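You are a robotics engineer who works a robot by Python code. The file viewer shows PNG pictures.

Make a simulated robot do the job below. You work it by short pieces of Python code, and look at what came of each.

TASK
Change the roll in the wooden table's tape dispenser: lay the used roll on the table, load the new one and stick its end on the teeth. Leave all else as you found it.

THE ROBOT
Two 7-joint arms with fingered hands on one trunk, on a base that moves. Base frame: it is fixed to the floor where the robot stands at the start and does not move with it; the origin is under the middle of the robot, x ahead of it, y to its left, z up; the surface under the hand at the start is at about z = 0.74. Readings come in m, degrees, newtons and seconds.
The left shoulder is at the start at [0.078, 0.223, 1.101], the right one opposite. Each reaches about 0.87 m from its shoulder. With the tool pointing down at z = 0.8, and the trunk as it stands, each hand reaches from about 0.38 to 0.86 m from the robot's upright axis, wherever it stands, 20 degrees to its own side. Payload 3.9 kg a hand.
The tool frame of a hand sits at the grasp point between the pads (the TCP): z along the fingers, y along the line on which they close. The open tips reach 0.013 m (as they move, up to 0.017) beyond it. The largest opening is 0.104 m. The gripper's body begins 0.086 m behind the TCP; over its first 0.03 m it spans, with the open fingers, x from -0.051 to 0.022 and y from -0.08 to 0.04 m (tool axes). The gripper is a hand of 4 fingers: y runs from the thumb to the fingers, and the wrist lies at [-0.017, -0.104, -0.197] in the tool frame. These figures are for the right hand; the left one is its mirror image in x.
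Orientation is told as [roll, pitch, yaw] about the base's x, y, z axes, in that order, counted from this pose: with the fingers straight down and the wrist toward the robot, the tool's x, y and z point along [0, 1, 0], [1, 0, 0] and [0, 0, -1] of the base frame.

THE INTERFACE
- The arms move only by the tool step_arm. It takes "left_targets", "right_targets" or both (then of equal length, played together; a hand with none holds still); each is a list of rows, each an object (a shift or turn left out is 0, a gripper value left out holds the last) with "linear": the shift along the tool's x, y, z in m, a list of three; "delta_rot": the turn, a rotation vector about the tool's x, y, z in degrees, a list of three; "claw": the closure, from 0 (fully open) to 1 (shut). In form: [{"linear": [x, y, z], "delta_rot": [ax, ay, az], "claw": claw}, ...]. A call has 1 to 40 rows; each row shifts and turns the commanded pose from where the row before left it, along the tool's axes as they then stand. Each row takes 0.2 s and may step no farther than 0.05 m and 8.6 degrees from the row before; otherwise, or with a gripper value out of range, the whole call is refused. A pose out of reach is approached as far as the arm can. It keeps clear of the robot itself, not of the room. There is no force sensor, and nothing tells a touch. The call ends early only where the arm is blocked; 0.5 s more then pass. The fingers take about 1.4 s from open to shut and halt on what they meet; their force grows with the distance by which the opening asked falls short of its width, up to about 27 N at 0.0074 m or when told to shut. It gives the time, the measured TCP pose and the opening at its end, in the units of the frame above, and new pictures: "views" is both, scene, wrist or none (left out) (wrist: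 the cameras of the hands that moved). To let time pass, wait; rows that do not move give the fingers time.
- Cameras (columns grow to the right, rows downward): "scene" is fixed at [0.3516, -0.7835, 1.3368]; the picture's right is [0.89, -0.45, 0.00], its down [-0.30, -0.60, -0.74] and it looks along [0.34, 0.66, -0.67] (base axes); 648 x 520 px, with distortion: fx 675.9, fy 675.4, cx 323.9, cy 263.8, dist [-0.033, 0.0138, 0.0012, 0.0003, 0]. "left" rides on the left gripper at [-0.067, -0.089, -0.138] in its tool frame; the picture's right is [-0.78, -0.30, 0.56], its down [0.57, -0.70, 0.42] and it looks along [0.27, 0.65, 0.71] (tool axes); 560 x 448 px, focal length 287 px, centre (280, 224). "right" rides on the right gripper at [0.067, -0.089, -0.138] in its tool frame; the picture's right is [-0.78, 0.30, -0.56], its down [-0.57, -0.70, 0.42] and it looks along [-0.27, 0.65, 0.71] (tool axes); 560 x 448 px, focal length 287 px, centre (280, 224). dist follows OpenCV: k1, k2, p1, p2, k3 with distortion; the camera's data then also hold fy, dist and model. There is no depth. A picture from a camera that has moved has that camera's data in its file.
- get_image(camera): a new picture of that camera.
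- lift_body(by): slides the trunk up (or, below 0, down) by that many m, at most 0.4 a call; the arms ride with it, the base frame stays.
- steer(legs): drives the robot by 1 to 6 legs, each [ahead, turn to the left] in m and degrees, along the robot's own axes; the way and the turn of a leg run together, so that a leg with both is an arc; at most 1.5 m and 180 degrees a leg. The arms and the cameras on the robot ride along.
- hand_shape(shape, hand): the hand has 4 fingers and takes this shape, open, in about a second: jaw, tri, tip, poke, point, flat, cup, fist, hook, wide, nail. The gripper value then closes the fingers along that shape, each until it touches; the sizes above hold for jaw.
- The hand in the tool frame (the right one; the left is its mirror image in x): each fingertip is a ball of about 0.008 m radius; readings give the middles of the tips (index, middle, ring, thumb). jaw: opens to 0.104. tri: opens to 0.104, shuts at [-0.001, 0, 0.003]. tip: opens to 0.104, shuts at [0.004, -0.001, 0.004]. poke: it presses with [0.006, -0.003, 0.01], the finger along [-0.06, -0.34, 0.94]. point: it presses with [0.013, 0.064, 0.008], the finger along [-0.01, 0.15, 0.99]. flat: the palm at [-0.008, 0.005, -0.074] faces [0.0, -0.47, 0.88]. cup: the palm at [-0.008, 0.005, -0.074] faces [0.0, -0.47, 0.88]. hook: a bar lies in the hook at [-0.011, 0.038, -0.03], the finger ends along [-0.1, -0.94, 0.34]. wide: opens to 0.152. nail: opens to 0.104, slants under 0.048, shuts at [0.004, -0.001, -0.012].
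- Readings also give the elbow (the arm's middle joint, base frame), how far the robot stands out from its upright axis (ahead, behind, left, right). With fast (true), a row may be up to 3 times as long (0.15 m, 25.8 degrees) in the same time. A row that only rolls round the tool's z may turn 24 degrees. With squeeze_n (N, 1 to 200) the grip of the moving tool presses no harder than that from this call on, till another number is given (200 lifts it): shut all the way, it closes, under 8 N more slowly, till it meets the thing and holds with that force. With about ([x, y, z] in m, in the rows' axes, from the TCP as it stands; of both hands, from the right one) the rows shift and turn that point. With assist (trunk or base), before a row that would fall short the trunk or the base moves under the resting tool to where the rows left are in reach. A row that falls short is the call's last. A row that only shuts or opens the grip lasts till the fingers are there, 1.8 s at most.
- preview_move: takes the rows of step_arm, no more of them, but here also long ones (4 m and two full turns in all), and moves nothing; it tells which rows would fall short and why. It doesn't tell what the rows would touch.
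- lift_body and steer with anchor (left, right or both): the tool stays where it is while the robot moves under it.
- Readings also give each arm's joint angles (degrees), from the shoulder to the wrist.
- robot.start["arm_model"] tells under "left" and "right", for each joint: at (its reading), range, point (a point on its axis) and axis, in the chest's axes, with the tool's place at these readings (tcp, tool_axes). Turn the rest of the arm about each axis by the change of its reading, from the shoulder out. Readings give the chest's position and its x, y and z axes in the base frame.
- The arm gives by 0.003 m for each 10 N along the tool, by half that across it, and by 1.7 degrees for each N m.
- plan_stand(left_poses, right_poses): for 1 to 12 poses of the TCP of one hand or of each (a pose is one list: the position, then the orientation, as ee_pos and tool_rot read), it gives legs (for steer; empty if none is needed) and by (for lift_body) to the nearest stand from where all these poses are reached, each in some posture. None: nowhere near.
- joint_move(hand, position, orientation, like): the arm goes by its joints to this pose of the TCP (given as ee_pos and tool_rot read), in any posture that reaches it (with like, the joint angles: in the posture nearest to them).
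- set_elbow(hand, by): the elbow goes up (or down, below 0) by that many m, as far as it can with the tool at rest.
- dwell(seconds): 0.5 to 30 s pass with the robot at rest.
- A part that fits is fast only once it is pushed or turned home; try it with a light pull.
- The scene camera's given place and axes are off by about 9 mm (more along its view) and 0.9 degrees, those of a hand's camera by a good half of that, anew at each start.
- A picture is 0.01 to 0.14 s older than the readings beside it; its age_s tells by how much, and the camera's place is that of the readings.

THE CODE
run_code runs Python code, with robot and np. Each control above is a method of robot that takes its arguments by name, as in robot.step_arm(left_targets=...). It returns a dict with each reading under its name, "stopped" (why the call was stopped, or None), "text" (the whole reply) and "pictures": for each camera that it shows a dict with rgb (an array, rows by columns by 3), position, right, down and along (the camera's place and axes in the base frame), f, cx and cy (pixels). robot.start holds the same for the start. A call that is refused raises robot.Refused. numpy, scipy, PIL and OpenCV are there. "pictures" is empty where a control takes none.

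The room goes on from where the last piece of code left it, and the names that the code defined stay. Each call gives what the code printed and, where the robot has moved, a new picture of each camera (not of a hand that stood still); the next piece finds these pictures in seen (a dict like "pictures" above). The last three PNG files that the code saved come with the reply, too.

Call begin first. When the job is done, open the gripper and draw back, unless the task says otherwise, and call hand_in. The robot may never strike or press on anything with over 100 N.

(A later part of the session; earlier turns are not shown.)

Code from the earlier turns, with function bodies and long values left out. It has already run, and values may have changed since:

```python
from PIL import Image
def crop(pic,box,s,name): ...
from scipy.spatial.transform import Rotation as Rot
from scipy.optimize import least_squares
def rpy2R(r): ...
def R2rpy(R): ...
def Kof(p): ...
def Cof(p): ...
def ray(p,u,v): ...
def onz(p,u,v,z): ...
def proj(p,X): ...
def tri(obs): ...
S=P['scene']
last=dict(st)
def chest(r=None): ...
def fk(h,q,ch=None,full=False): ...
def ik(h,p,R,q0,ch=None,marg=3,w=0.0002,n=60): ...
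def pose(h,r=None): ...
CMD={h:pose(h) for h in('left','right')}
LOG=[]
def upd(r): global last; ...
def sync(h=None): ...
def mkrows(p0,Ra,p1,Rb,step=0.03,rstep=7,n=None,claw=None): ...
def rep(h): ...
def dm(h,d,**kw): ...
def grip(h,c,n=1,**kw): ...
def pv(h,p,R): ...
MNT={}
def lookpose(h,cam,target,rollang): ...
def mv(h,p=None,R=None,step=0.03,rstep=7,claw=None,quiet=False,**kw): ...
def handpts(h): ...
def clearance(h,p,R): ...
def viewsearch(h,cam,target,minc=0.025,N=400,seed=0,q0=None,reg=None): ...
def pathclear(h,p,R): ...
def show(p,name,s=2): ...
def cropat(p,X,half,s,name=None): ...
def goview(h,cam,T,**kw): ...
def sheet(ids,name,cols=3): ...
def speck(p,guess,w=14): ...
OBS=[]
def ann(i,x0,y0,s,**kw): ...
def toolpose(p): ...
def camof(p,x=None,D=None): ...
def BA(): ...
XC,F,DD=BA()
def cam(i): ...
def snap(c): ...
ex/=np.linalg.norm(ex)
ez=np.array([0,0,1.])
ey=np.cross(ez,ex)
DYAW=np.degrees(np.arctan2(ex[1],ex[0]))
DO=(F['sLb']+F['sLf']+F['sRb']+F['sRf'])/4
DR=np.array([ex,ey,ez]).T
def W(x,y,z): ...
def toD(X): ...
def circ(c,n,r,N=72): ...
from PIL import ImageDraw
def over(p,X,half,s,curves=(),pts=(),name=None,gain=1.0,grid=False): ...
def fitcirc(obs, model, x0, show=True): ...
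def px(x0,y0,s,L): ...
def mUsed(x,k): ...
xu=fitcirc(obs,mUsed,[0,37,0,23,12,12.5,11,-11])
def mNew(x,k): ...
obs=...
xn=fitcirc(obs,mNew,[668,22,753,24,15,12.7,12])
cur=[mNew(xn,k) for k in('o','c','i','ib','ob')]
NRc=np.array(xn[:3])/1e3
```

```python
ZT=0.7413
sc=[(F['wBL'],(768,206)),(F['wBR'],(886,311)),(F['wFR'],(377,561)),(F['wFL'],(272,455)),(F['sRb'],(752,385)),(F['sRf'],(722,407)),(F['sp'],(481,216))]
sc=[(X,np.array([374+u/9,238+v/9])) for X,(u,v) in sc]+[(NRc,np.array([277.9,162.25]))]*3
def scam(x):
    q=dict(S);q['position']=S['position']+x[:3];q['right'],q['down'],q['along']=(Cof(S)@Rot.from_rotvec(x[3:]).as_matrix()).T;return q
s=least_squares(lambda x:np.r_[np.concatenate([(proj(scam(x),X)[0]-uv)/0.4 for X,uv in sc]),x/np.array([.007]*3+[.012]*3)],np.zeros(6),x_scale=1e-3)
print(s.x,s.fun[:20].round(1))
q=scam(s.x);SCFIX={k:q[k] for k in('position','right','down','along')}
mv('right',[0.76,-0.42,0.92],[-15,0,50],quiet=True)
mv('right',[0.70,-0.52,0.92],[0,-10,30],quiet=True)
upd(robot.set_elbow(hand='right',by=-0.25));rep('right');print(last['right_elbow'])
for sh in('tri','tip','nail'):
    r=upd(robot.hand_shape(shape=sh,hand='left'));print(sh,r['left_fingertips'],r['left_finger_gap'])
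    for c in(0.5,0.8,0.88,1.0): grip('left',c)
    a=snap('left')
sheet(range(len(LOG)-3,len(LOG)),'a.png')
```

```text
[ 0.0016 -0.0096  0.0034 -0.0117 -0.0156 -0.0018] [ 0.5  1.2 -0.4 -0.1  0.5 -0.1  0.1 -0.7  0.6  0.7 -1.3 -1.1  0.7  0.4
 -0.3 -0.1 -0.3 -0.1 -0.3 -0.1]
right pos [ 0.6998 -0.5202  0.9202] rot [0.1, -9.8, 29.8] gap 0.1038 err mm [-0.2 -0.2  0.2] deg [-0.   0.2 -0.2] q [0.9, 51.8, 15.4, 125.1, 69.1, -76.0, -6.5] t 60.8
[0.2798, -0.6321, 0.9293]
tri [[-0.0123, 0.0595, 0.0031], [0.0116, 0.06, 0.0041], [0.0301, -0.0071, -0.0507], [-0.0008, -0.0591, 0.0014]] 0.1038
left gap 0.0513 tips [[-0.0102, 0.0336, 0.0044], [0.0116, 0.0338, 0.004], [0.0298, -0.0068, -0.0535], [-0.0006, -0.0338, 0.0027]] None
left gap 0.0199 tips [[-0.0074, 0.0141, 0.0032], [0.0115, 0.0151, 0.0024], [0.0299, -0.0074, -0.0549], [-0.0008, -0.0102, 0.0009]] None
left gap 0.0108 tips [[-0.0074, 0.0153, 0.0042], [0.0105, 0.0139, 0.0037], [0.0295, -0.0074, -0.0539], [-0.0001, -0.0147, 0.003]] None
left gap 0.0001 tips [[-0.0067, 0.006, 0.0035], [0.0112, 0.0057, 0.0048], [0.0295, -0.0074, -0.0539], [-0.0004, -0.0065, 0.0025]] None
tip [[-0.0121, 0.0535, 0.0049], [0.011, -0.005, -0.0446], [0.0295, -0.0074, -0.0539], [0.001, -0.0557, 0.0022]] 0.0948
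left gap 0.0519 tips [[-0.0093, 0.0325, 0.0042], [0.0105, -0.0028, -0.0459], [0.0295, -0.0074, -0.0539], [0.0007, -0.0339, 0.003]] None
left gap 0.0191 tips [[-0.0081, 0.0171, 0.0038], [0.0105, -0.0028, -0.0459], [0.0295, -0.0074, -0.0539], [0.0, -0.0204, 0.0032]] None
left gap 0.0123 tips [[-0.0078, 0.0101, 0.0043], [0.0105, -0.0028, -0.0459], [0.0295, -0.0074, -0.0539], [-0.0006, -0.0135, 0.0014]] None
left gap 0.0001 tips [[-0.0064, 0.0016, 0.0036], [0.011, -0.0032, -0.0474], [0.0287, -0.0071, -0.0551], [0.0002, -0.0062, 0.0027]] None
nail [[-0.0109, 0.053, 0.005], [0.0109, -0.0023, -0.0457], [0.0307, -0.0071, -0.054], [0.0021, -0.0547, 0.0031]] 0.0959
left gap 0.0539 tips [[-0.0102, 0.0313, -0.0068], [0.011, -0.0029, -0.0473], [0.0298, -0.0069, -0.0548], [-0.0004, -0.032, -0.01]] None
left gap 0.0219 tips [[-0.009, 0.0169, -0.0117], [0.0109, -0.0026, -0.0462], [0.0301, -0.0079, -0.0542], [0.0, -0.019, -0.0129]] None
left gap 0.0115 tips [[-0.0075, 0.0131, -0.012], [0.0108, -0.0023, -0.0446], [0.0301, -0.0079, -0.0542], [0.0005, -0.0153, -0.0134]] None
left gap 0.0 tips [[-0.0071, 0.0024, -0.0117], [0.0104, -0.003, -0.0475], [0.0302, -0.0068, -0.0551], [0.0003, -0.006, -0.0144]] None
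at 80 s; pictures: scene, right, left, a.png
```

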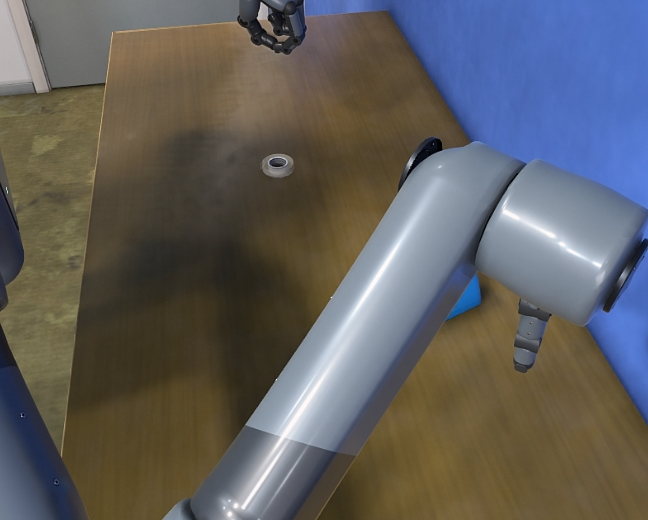

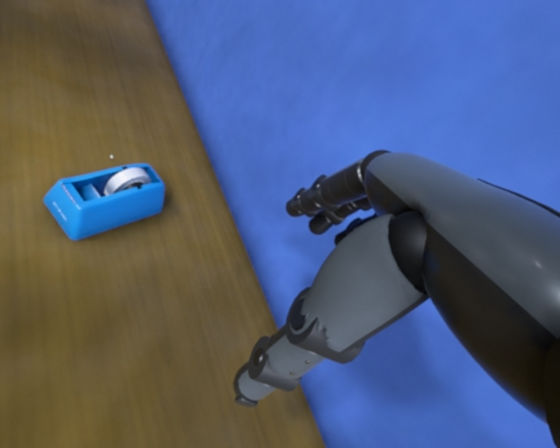

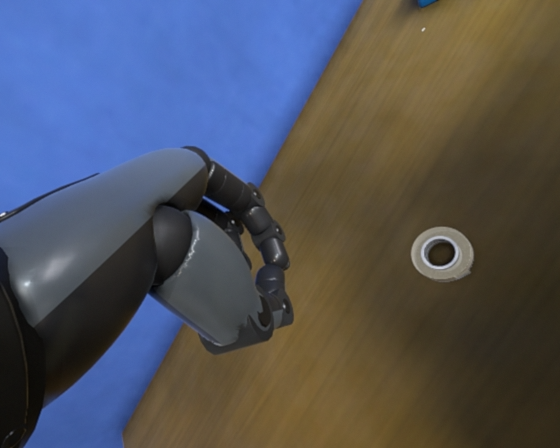

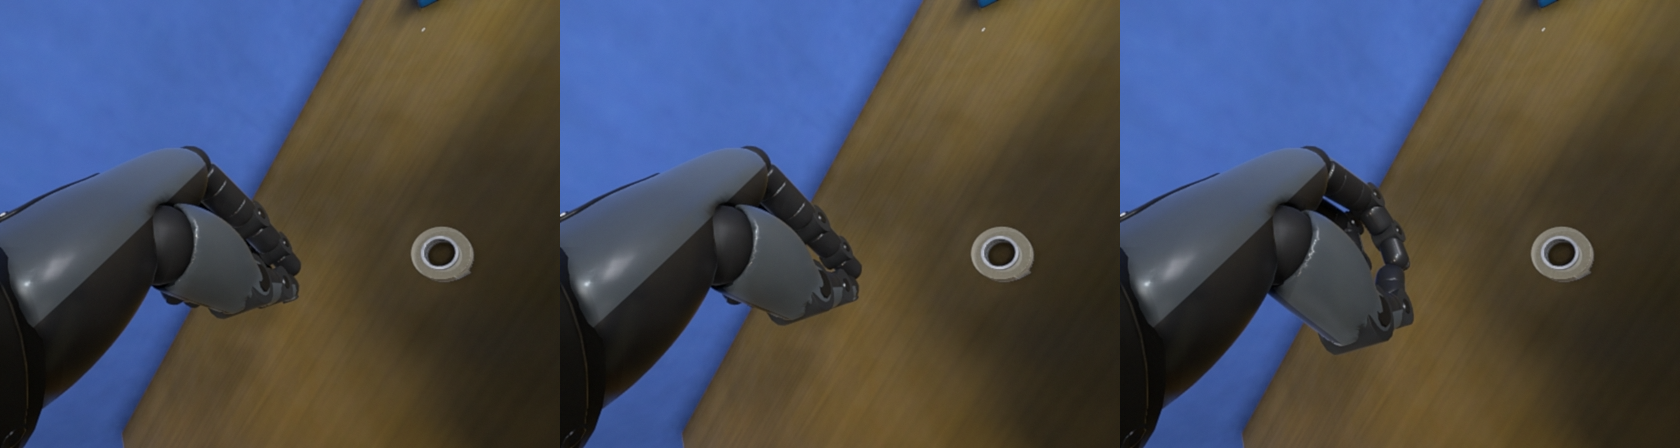

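```python
def handpts(h,gap=None,shape=None):
    shape=shape or last[h+'_shape'];g=(last[h+'_finger_gap'] if gap is None else gap)/2+0.008
    L=[]
    def chain(a,b,r0,r1,n=3):
        for t in np.linspace(0,1,n): L.append((np.array(a)*(1-t)+np.array(b)*t,r0*(1-t)+r1*t))
    fx=[(0.007+0.005*g/0.06,0.012),(-0.011,-0.011),(-0.031,-0.035)]
    nf={'jaw':3,'wide':3,'tri':2}.get(shape,1)
    for k,(x0,x1) in enumerate(fx):
        if k<nf:
            mid=[(x0+x1)/2,g*0.62+0.016,-0.035]
            chain([x0,g,0.0035],mid,.0085,.012,4);chain(mid,[x1,0.02,-0.085],.012,.014,4)
        else:
            chain([x0,-0.004,-0.047],[x1,0.028,-0.05],.009,.012);chain([x1,0.028,-0.05],[x1,0.02,-0.085],.012,.014)
    mid=[0,-g*0.65-0.016,-0.035]
    chain([0,-g,0.003],mid,.0085,.013,4);chain(mid,[0,-0.05,-0.09],.013,.02,4)
    L+=[([-0.014,-0.01,-0.105],.033),([-0.014,-0.04,-0.125],.035),([-0.016,-0.07,-0.15],.04),([-0.017,-0.104,-0.197],.052),([0.067,-0.089,-0.143],.02)]
    c=np.array([l[0] for l in L],float);r=np.array([l[1] for l in L])
    if h=='left': c[:,0]*=-1
    return c,r
def armpts(h,q):
    pts=fk(h,q,full=True)[2];c=[];r=[]
    for a,b,rr in((pts[3],pts[5],.045),(pts[5],pts[6],.052)):
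        for t in np.linspace(0,1,8 if rr<.05 else 2): c.append(a+(b-a)*t);r.append(rr)
    return np.array(c),np.array(r)
def body(h,p=None,R=None,q=None,**kw):
    if p is None: p,R=CMD[h];q=last[h+'_joint angles']
    c,r=handpts(h,**kw);c=p+c@R.T
    if q is not None:
        c2,r2=armpts(h,q);c=np.vstack([c,c2]);r=np.r_[r,r2]
    return c,r
def dist(A,B): return (np.linalg.norm(A[0][:,None]-B[0][None],axis=2)-A[1][:,None]-B[1][None]).min()
def envclear(B):
    Wc,r=B;d=Wc[:,2]-r-ZT
    l=(Wc-W(-18,0,30))@DR;q=np.maximum(np.abs(l)-[0.057,0.027,0.031],0)
    d2=np.linalg.norm(q,axis=1)-r
    wall=0.965-(Wc[:,:2]@[0.957,-0.29])-r
    return min(d.min(),d2.min(),wall.min())
def clearance(h,p,R): return envclear(body(h,p,R))
OTH={'left':'right','right':'left'}
def viewsearch(h,cam,target,minc=0.02,N=1500,seed=0,q0=None,reg=((370,480),(80,330)),obst=None,mino=0.02,jit=0.0):
    rng=np.random.default_rng(seed);cam0=np.array(cam,float);target=np.array(target,float)
    q0=np.array(q0 if q0 is not None else last[h+'_joint angles']);out=[]
    obst=obst or body(OTH[h]);hp=handpts(h)
    for i in range(N):
        cam=cam0+jit*rng.uniform(-1,1,3);d=(target-cam)/np.linalg.norm(target-cam)
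        u,v=rng.uniform(*reg[0]),rng.uniform(*reg[1])
        if h=='right':u=560-u
        dc=MNT[h][1]@np.array([(u-280)/287,(v-224)/287,1]);dc/=np.linalg.norm(dc)
        ax=np.cross(dc,d);R=Rot.from_rotvec(d*rng.uniform(0,2*np.pi)).as_matrix()@Rot.from_rotvec(ax/np.linalg.norm(ax)*np.arccos(dc@d)).as_matrix()
        p=cam-R@MNT[h][0];B=(p+hp[0]@R.T,hp[1])
        if envclear(B)<minc or dist(B,obst)<mino: continue
        out.append((Rot.from_matrix(R@CMD[h][1].T).magnitude(),p,R,(u,v)))
    out.sort(key=lambda t:t[0]);res=[]
    for m,p,R,uv in out[:40]:
        q,e=ik(h,p,R,q0,marg=6)
        if e>1e-3: continue
        A=armpts(h,q)
        if envclear(A)<0.02 or dist(A,obst)<mino: continue
        res.append((np.abs(q-q0).max(),p,R,q,uv))
    res.sort(key=lambda t:t[0])
    if not res: print('none',len(out));return None
    print('view',res[0][1],R2rpy(res[0][2]).round(0),res[0][3].round(0),np.round(res[0][4]),'clear',round(clearance(h,res[0][1],res[0][2]),3),'cam',res[0][1]+res[0][2]@MNT[h][0])
    return res[0][1],res[0][2]
def pathclear(h,p,R,both=False):
    R=rpy2R(R) if np.ndim(R)==1 else R;p=np.array(p,float)
    p0,Ra=CMD[h];rv=Rot.from_matrix(Ra.T@R).as_rotvec();O=body(OTH[h])
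    Bs=[body(h,p0+(p-p0)*t,Ra@Rot.from_rotvec(rv*t).as_matrix()) for t in np.linspace(0,1,20)]
    e,o=min(envclear(B) for B in Bs),min(dist(B,O) for B in Bs)
    return (round(e,4),round(o,4)) if both else min(e,o)
upd(robot.hand_shape(shape='tri',hand='left'));grip('left',0.76,n=3)
RL=rpy2R([0,0,DYAW-90])
pg=W(-0.5+1.5,-0.5,48.2+12.5)
print(RL[:,0],pg)
print(pathclear('left',pg+[0,0,0.05],RL,True))
qL,e=ik('left',pg,RL,last['left_joint angles']);print(qL,e)
ob=body('left',pg,RL,qL)
for c in([0.62,-0.36,0.84],[0.66,-0.43,0.83],[0.72,-0.46,0.83]):
    v=viewsearch('right',c,W(0,0,55),obst=ob,jit=0.01)
    if v: print(pathclear('right',*v,True))
```

```text
left gap 0.0235 tips [[-0.0088, 0.0201, 0.0037], [0.0112, 0.0199, 0.0034], [0.0302, -0.0065, -0.0539], [-0.0005, -0.0211, 0.0025]] None
[0.9963 0.0857 0.    ] [ 0.7354 -0.3373  0.8007]
(np.float64(0.0377), np.float64(0.099))
[ 82.3102  24.4291 -84.0018  80.5876  98.2646 -41.519  -18.7682] 4.809699957424326e-06
view [ 0.7953 -0.419   0.8214] [-11. -47.  15.] [ -6.  -4.  -1. 115.  16. -26. -27.] [ 88. 229.] clear 0.024 cam [ 0.6259 -0.3689  0.8394]
(np.float64(0.0244), np.float64(0.4052))
view [ 0.6633 -0.2527  0.8491] [-134.   53.  104.] [   6.   64.  -49.  114.  -12.   25. -102.] [ 89. 122.] clear 0.023 cam [ 0.6523 -0.4292  0.8324]
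(np.float64(0.0229), np.float64(0.2682))
view [ 0.6241 -0.3121  0.8437] [-144.   56.  131.] [  6.  43.  -9. 100. 126. -89. 116.] [101. 109.] clear 0.021 cam [ 0.7196 -0.4615  0.833 ]
(np.float64(-0.009), np.float64(0.3525))
at 83 s; pictures: scene, left
```

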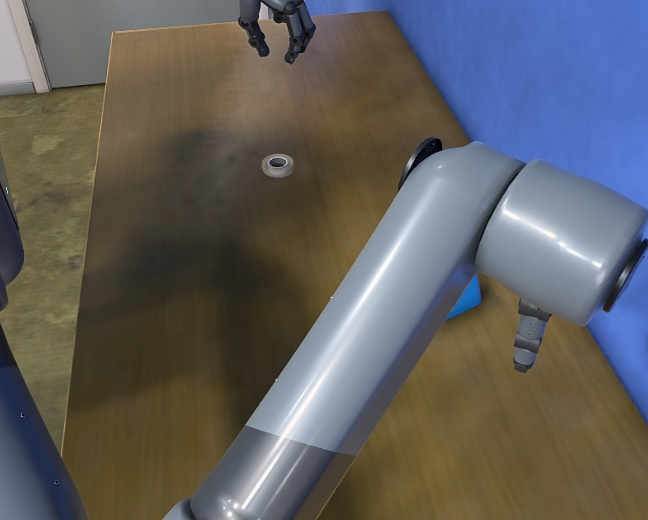

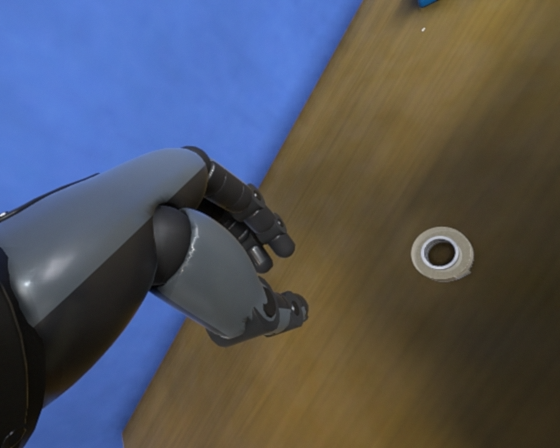

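```python
RV=(np.array([0.7953,-0.419,0.8254]),rpy2R([-11,-47,15]))
mv('right',RV[0]+[0,-0.03,0.04],RV[1],quiet=True);mv('right',*RV)
pg=W(-2.0,-0.5,48.2+12.5)
print(pathclear('left',pg+[0,0,0.06],RL,True))
mv('left',pg+[0,0,0.06],RL);mv('left',pg+[0,0,0.015],RL,step=0.01)
def tipsW(h):
    p,R=pose(h);return p+np.array(last[h+'_fingertips'])@R.T
def ballc(p,c,r=0.008): return circ(c,c-p['position'],r,36)
def view3(X,halfs=(70,60,45),curves=(),balls=('left',),gain=1.0,cams=('right','left','scene')):
    out=[]
    for c,hf,nm in zip(cams,halfs,'abc'):
        p=snap(c);cv=list(curves)
        for h in balls:
            t=tipsW(h);cv.append(np.vstack([ballc(p,t[k]) for k in((0,3) if last[h+'_shape'] in('tip','nail','poke') else (0,1,3))]))
        over(p,X,hf,max(2,int(480/hf)),cv,name=nm+'.png',gain=gain);out.append(p)
    return out
_=view3(W(0,0,58),curves=[mUsed(xu,'L'),mUsed(xu,'R')])
```

```text
right pos [ 0.7957 -0.4184  0.8248] rot [-11.2, -46.8, 15.0] gap 0.1039 err mm [ 0.4  0.6 -0.6] deg [-0.2  0.2 -0.1] q [-6.8, 9.4, -8.5, 112.8, -1.3, -20.6, 2.0] t 85.3
(np.float64(0.0477), np.float64(0.0131))
left pos [ 0.7321 -0.3385  0.8611] rot [-0.2, 0.1, -84.9] gap 0.0249 err mm [-0.3 -1.   0.4] deg [0.1 0.2 0.2] q [90.5, 28.3, -84.9, 84.8, 105.0, -42.9, -16.5] t 89.5
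left pos [ 0.7344 -0.3378  0.8158] rot [-0.2, 0.2, -84.9] gap 0.024 err mm [ 2.  -0.3  0.1] deg [0.2 0.2 0.2] q [86.4, 25.7, -86.7, 82.2, 102.2, -40.1, -17.8] t 91.0
a.png id 26 box (32, 159, 172, 299) scale 6
b.png id 27 box (234, 225, 354, 345) scale 8
c.png id 28 box (403, 223, 493, 313) scale 10
at 91 s; pictures: scene, right, left, a.png, b.png, c.png
```

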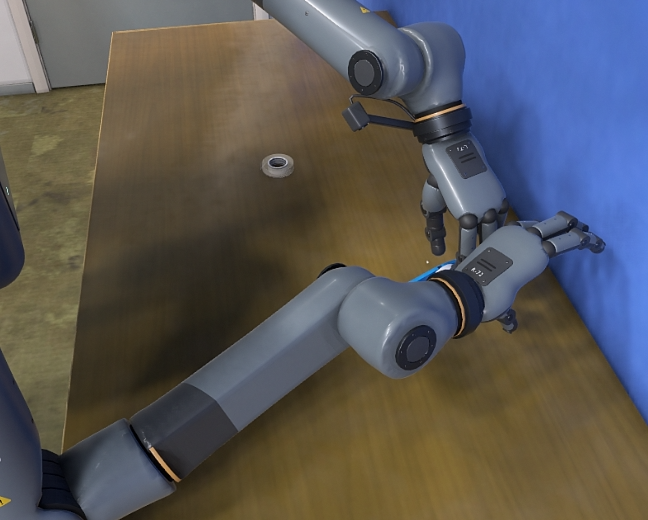

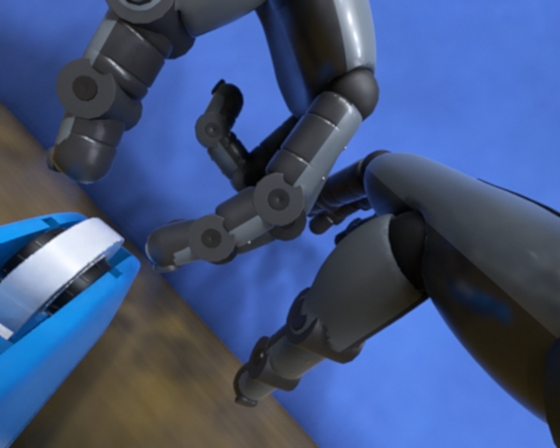

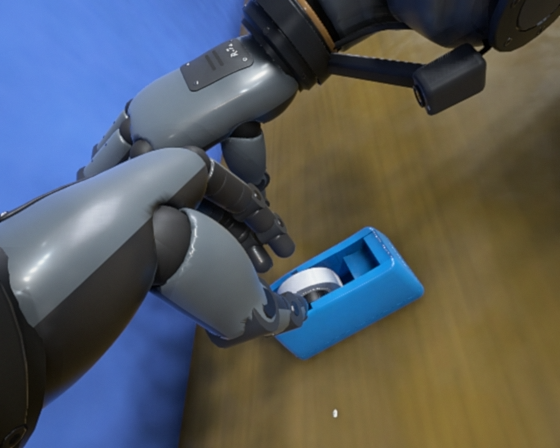

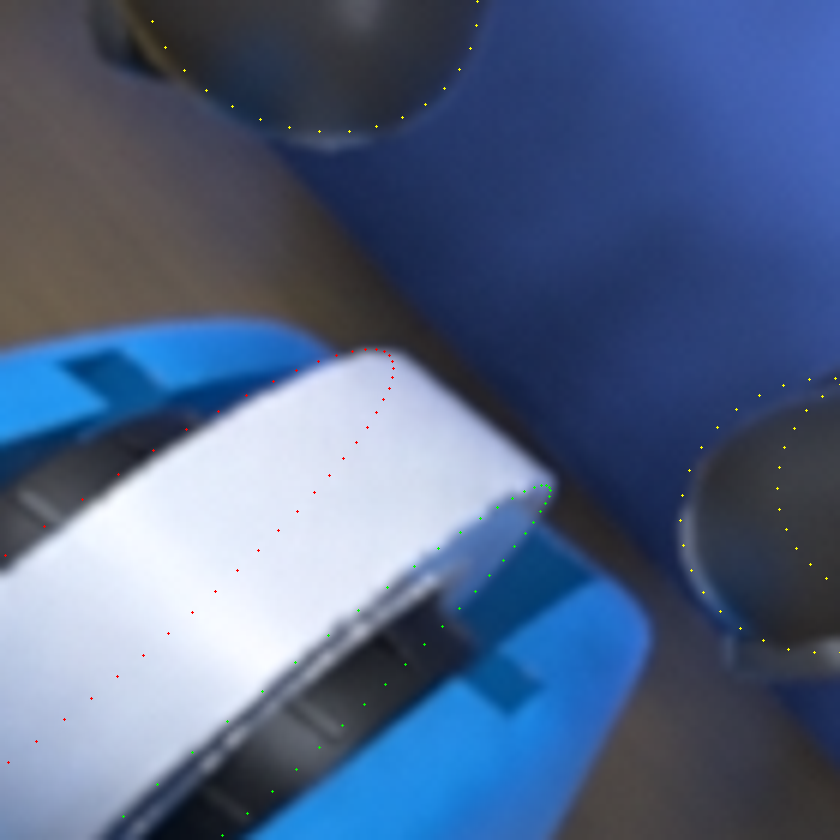

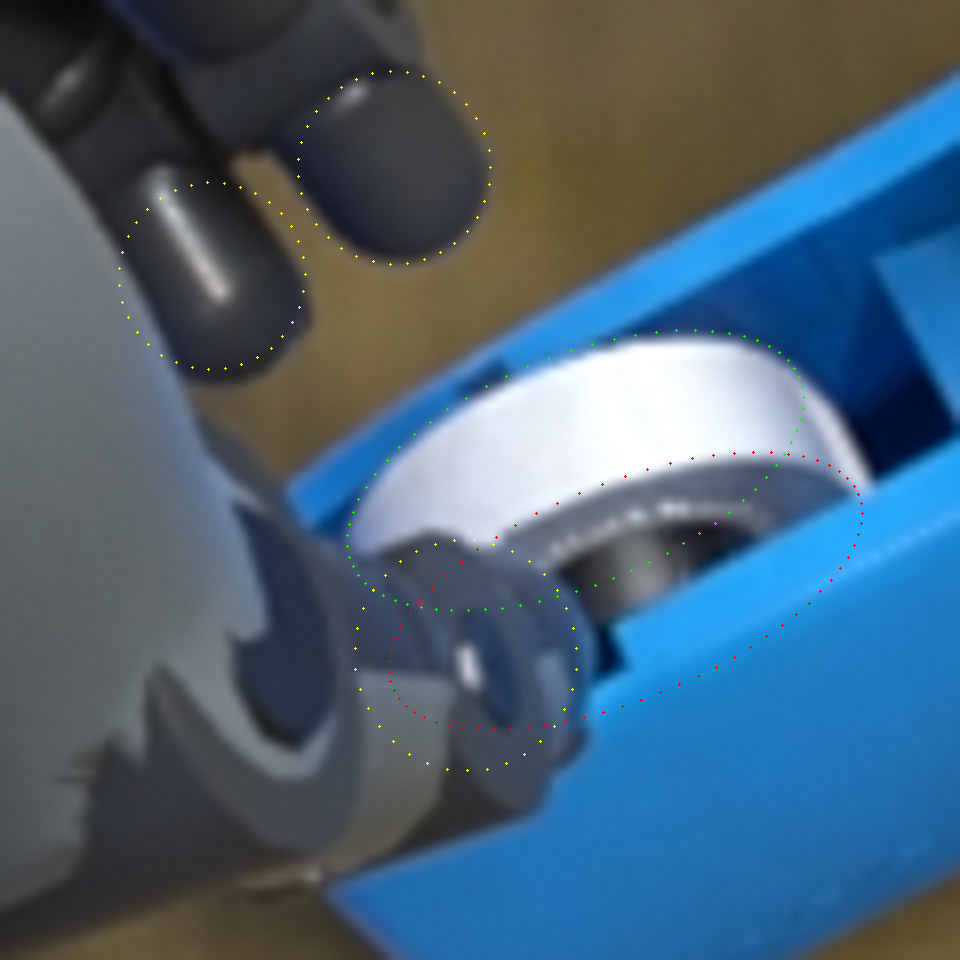

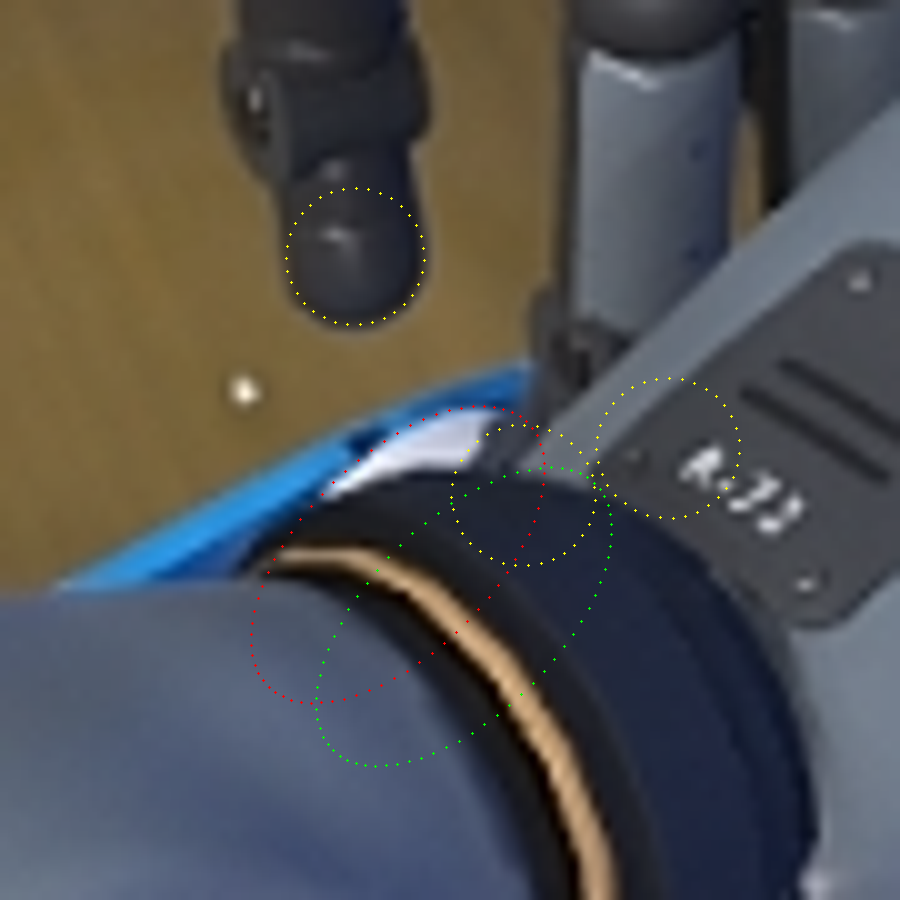

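```python
mv('left',pg+[0,0,0.004],step=0.004)
grip('left',0.83,n=2)
mv('left',pg+[0,0,0.0003],step=0.002)
print([toD(t) for t in tipsW('left')])
_=view3(W(0,0,58),curves=[mUsed(xu,'L'),mUsed(xu,'R')],cams=('right','left'),halfs=(80,60))
```

```text
left pos [ 0.7326 -0.3383  0.8046] rot [-0.2, 0.1, -84.9] gap 0.024 err mm [ 0.2 -0.8 -0.1] deg [0.1 0.2 0.2] q [85.6, 25.1, -87.5, 81.7, 101.7, -39.1, -18.2] t 92.2
left gap 0.0154 tips [[-0.008, 0.016, 0.0034], [0.0105, 0.0166, 0.0042], [0.0302, -0.0065, -0.0539], [0.0, -0.0173, 0.0028]] None
left pos [ 0.7332 -0.3373  0.8007] rot [-0.2, 0.1, -84.9] gap 0.0159 err mm [ 0.8  0.2 -0.3] deg [0.1 0.2 0.2] q [85.3, 24.7, -87.6, 81.2, 101.6, -38.9, -18.4] t 94.1
[array([ -9.1, -16.4,  57.3]), array([  9.4, -16.9,  56.4]), array([ 29.2,   6.2, 114.5]), array([-1. , 17.6, 57.8])]
a.png id 29 box (22, 149, 182, 309) scale 6
b.png id 30 box (221, 219, 341, 339) scale 8
at 94 s; pictures: scene, left, a.png, b.png
```

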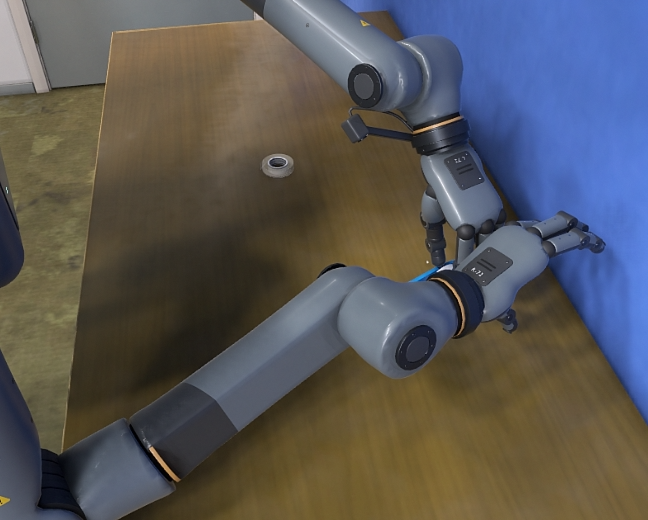

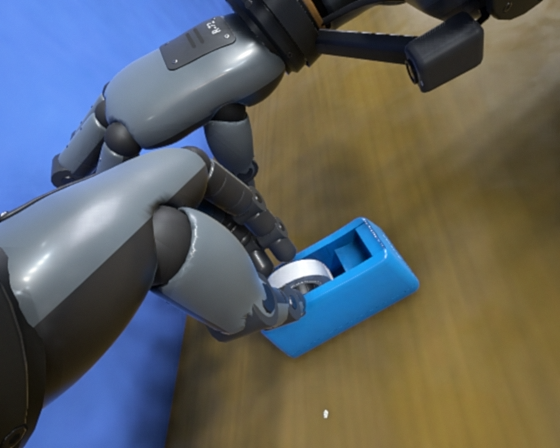

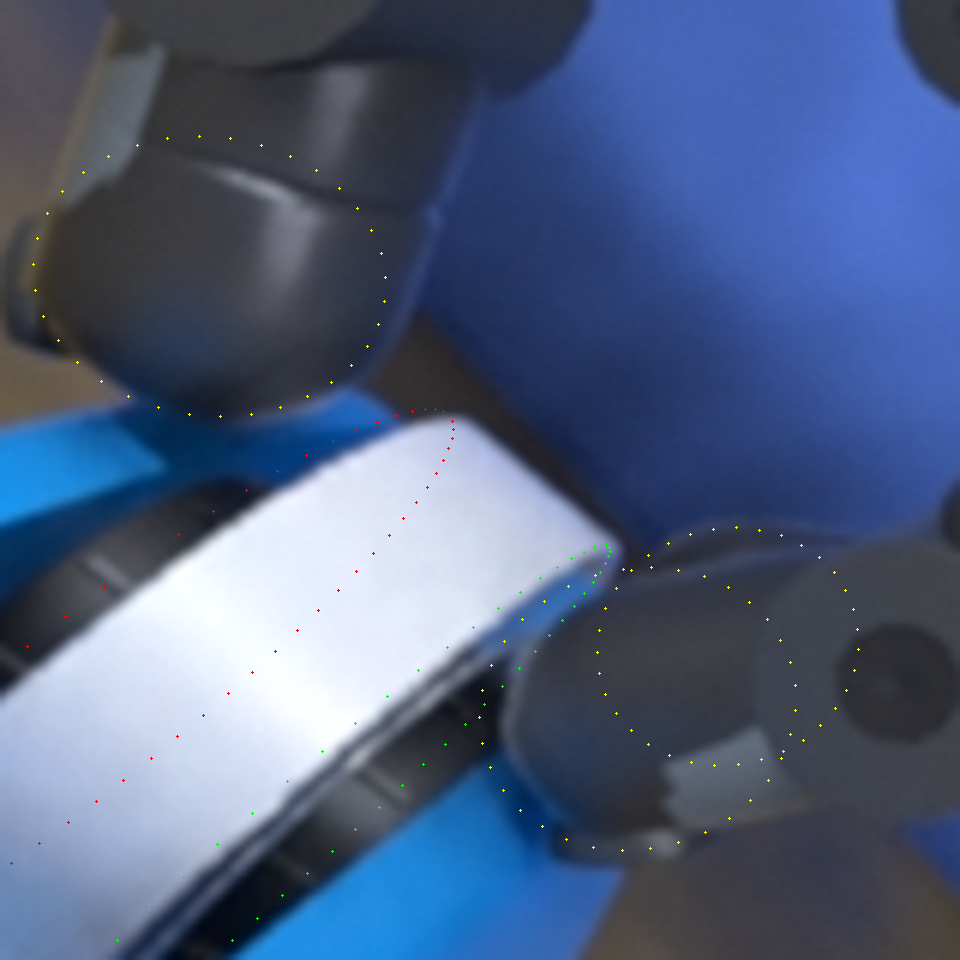

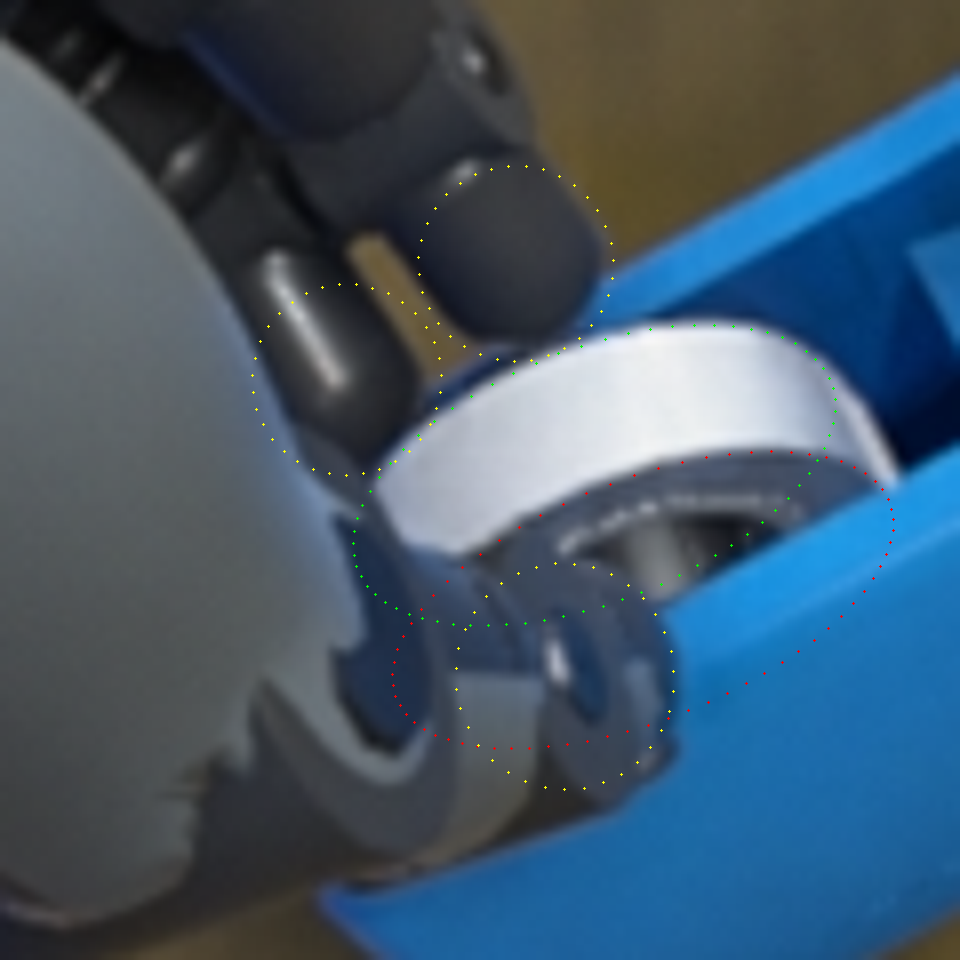

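```python
mv('left',pg+[0,0,-0.001],step=0.002)
grip('left',1.0,n=2,squeeze_n=8)
print([toD(t) for t in tipsW('left')])
dm('left',[0,0,0.006],step=0.002)
print(last['left_fingertips'])
_=view3(W(0,0,58),curves=[mUsed(xu,'L')+[0,0,0.006],mUsed(xu,'R')+[0,0,0.006]],cams=('right','left'),halfs=(80,60))
```

```text
left pos [ 0.7328 -0.3381  0.8002] rot [-0.1, 0.1, -84.9] gap 0.0164 err mm [ 0.4 -0.6  0.5] deg [0.1 0.1 0.2] q [85.2, 24.6, -87.5, 81.1, 101.5, -38.9, -18.5] t 94.7
left gap 0.0082 tips [[-0.0073, 0.01, 0.0036], [0.0105, 0.01, 0.0034], [0.0295, -0.007, -0.0553], [0.0001, -0.0151, 0.0032]] None
[array([-7.8, -9. , 57.6]), array([10. , -8.9, 57.7]), array([ 29.1,   7.9, 116.4]), array([-0.5, 16.1, 58.1])]
left pos [ 0.7329 -0.3372  0.8041] rot [-0.2, 0.2, -84.9] gap 0.0077 err mm [ 0.5  0.3 -1.6] deg [0.2 0.2 0.2] q [85.5, 25.0, -87.2, 81.5, 101.6, -39.3, -18.1] t 97.1
[[-0.0073, 0.01, 0.0036], [0.0106, 0.0108, 0.0031], [0.0293, -0.0048, -0.0636], [-0.0001, -0.0136, 0.0036]]
a.png id 31 box (22, 149, 182, 309) scale 6
b.png id 32 box (224, 222, 344, 342) scale 8
at 97 s; pictures: scene, left, a.png, b.png
```

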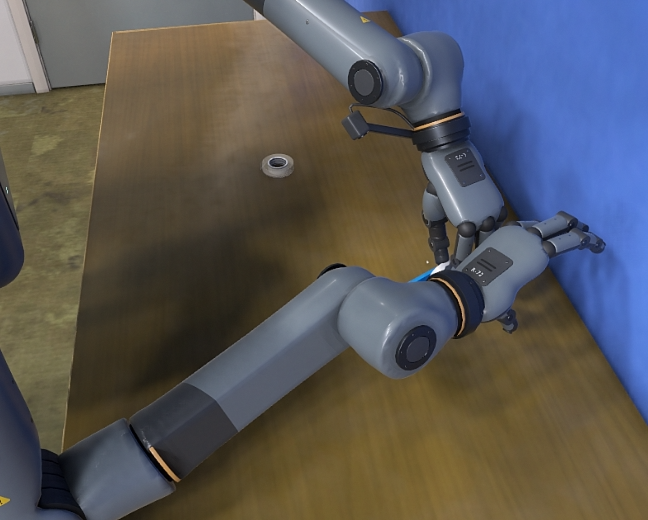

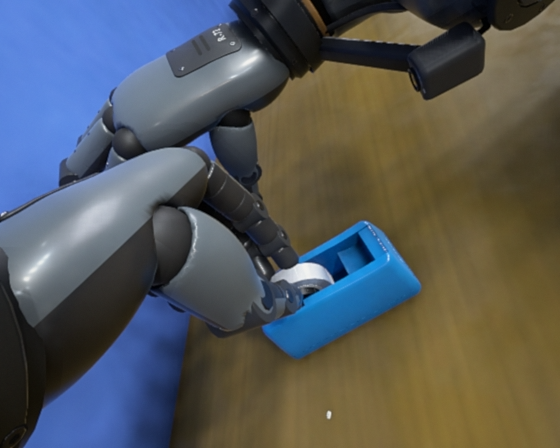

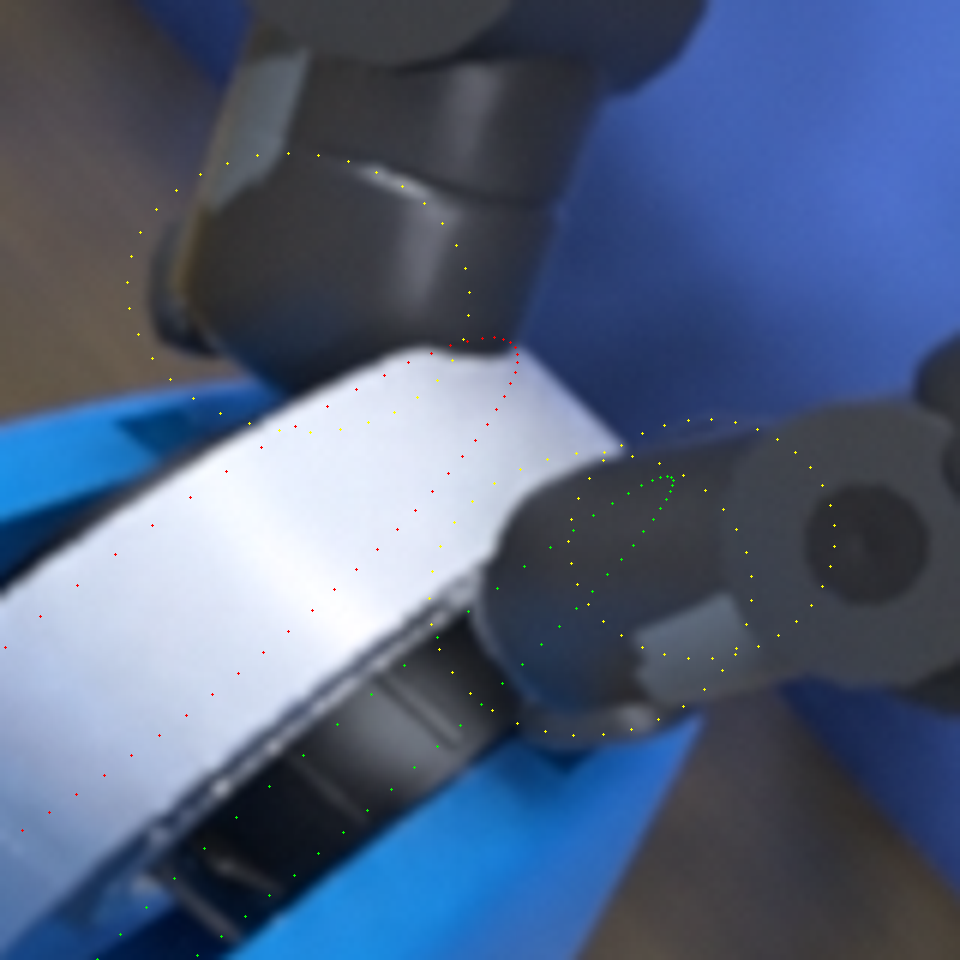

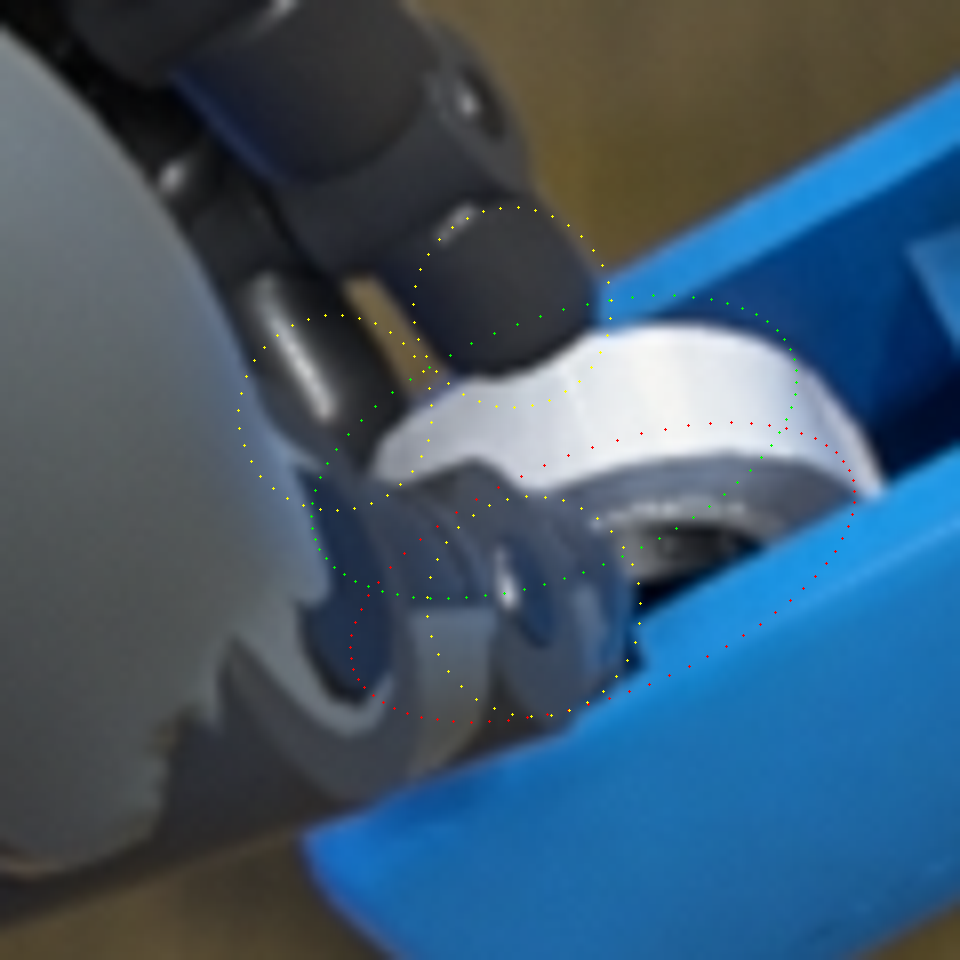

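```python
dm('left',[0,0,0.010],step=0.002)
print(last['left_fingertips'])
_=view3(W(0,0,60),cams=('right','left'),halfs=(95,60),balls=())
```

```text
left pos [ 0.7327 -0.3382  0.8152] rot [-0.2, 0.1, -84.9] gap 0.0 err mm [ 0.3 -0.7 -0.5] deg [0.1 0.2 0.2] q [86.2, 25.6, -86.6, 82.3, 101.8, -40.1, -17.6] t 98.5
[[-0.0072, 0.0052, 0.0039], [0.0111, 0.0052, 0.0044], [0.0303, -0.007, -0.0541], [-0.0008, -0.0079, 0.0031]]
a.png id 33 box (11, 130, 201, 320) scale 5
b.png id 34 box (231, 226, 351, 346) scale 8
at 98 s; pictures: scene, left, a.png, b.png
```

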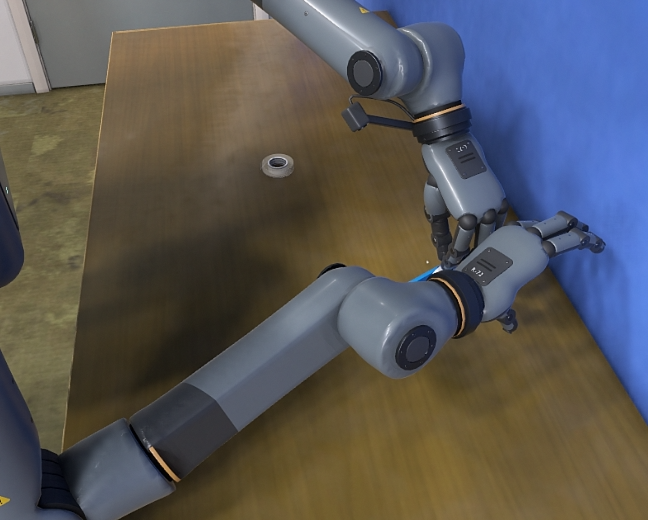

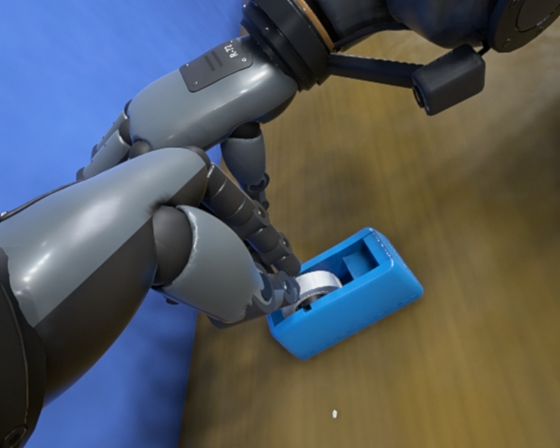

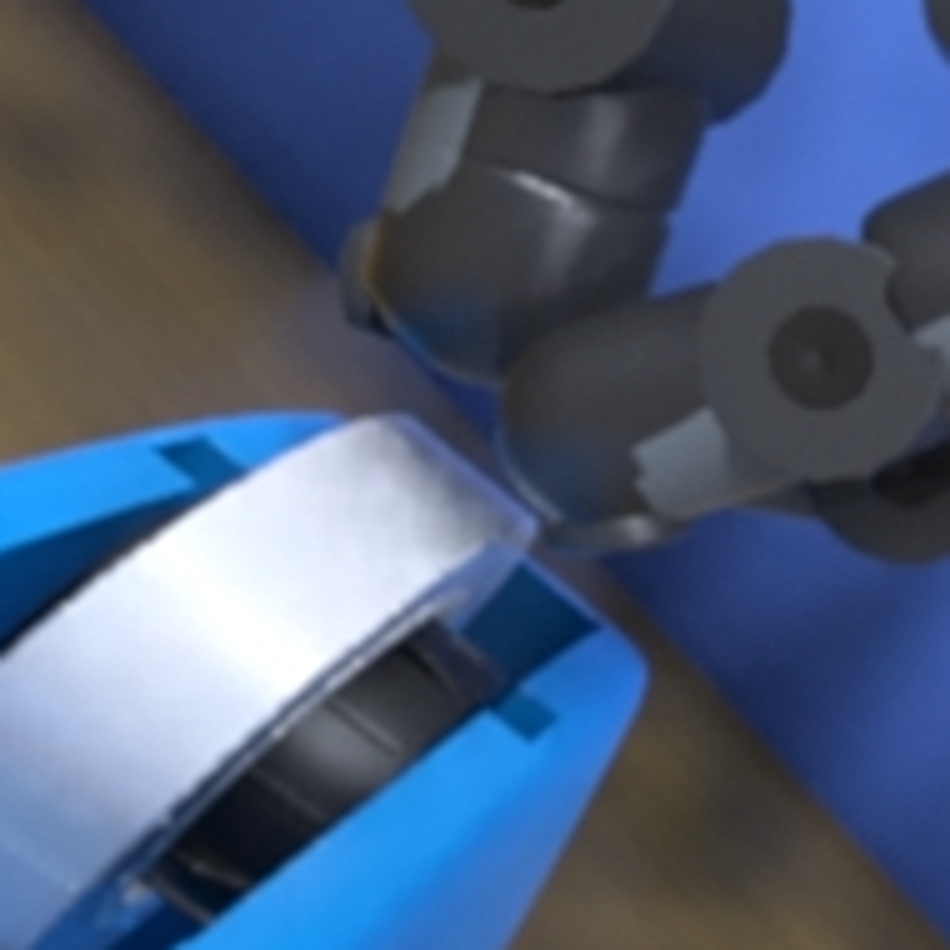

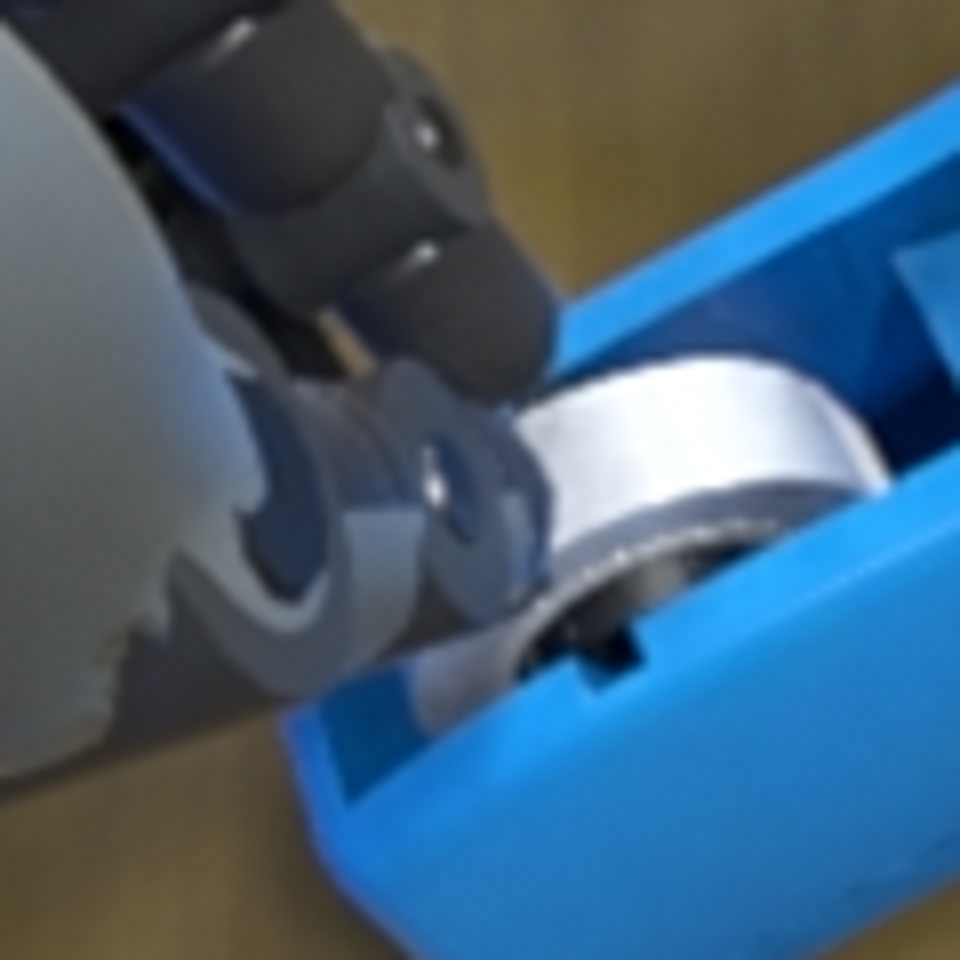

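```python
obs=[(cam(33),'L',px(11,130,5,[(150,533),(260,462),(340,425),(40,630)])),(cam(33),'R',px(11,130,5,[(200,780),(330,668),(480,550)])),
     (cam(34),'L',px(231,226,8,[(640,515),(790,480),(560,548)])),(cam(34),'R',px(231,226,8,[(600,375),(720,355)]))]
f=lambda x,k: mUsed([xu[0],x[1],x[0],22.07,12.2,12.5,0,0],k)
x=fitcirc(obs,f,[2,36.5]);yU=x[0]
dm('left',[0,0,0.015],step=0.005,quiet=True)
upd(robot.hand_shape(shape='tip',hand='left'));grip('left',0.78,n=3,squeeze_n=200)
RL2=rpy2R([0,0,DYAW-90-14])
for RR in(RL2,rpy2R([0,0,DYAW-90+14])):
    print(DR.T@RR@(np.array([-0.0077,0.013,0.004])-np.array([0,-0.013,0.003])))
```

```text
fit [ 1.4698 36.2202] rms px 1.0 sd [0.0962 0.3583]
left gap 0.0236 tips [[-0.0081, 0.0176, 0.0041], [0.0107, -0.0031, -0.0456], [0.0292, -0.0072, -0.0545], [0.0, -0.0195, 0.0028]] None
[-0.0138 -0.0234 -0.001 ]
[-0.0012 -0.0271 -0.001 ]
at 103 s; pictures: scene, left
```

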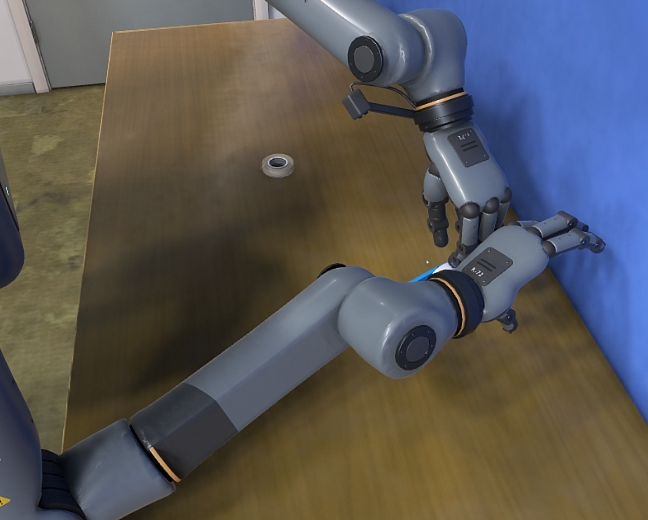

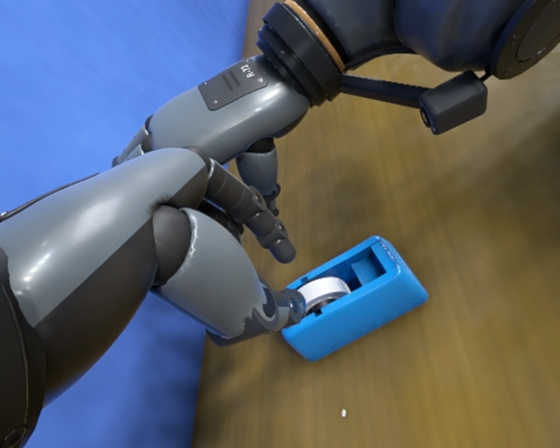

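```python
def at(X,R,loc): return np.array(X)-R@np.array(loc)
RL2=rpy2R([0,0,DYAW-90+13])
PT=np.array([-0.0038,-0.0015,0.0035])
pg=at(W(-0.3,1.0,55.0),RL2,PT)
mv('left',pg+[0,0,0.012],RL2,step=0.01,quiet=True)
grip('left',0.82,n=2)
mv('left',pg,step=0.003)
print([toD(t) for t in tipsW('left')[[0,3]]])
xu[2]=yU
_=view3(W(0,0,58),curves=[mUsed(xu,'L'),mUsed(xu,'R')],cams=('right','left'),halfs=(80,60))
```

```text
left gap 0.0191 tips [[-0.0087, 0.0154, 0.0041], [0.0107, -0.0031, -0.0456], [0.0292, -0.0072, -0.0545], [0.0001, -0.0182, 0.0036]] None
left pos [ 0.7383 -0.3373  0.8009] rot [0.2, -0.2, -72.3] gap 0.0198 err mm [ 0.3 -1.2  2.4] deg [-0.1 -0.3 -0.2] q [90.6, 26.4, -97.1, 86.7, 89.5, -29.4, 8.3] t 106.0
[array([ -0.9, -17.2,  57.2]), array([ 0. , 17. , 57.2])]
a.png id 35 box (22, 149, 182, 309) scale 6
b.png id 36 box (228, 216, 348, 336) scale 8
at 106 s; pictures: scene, left, a.png, b.png
```

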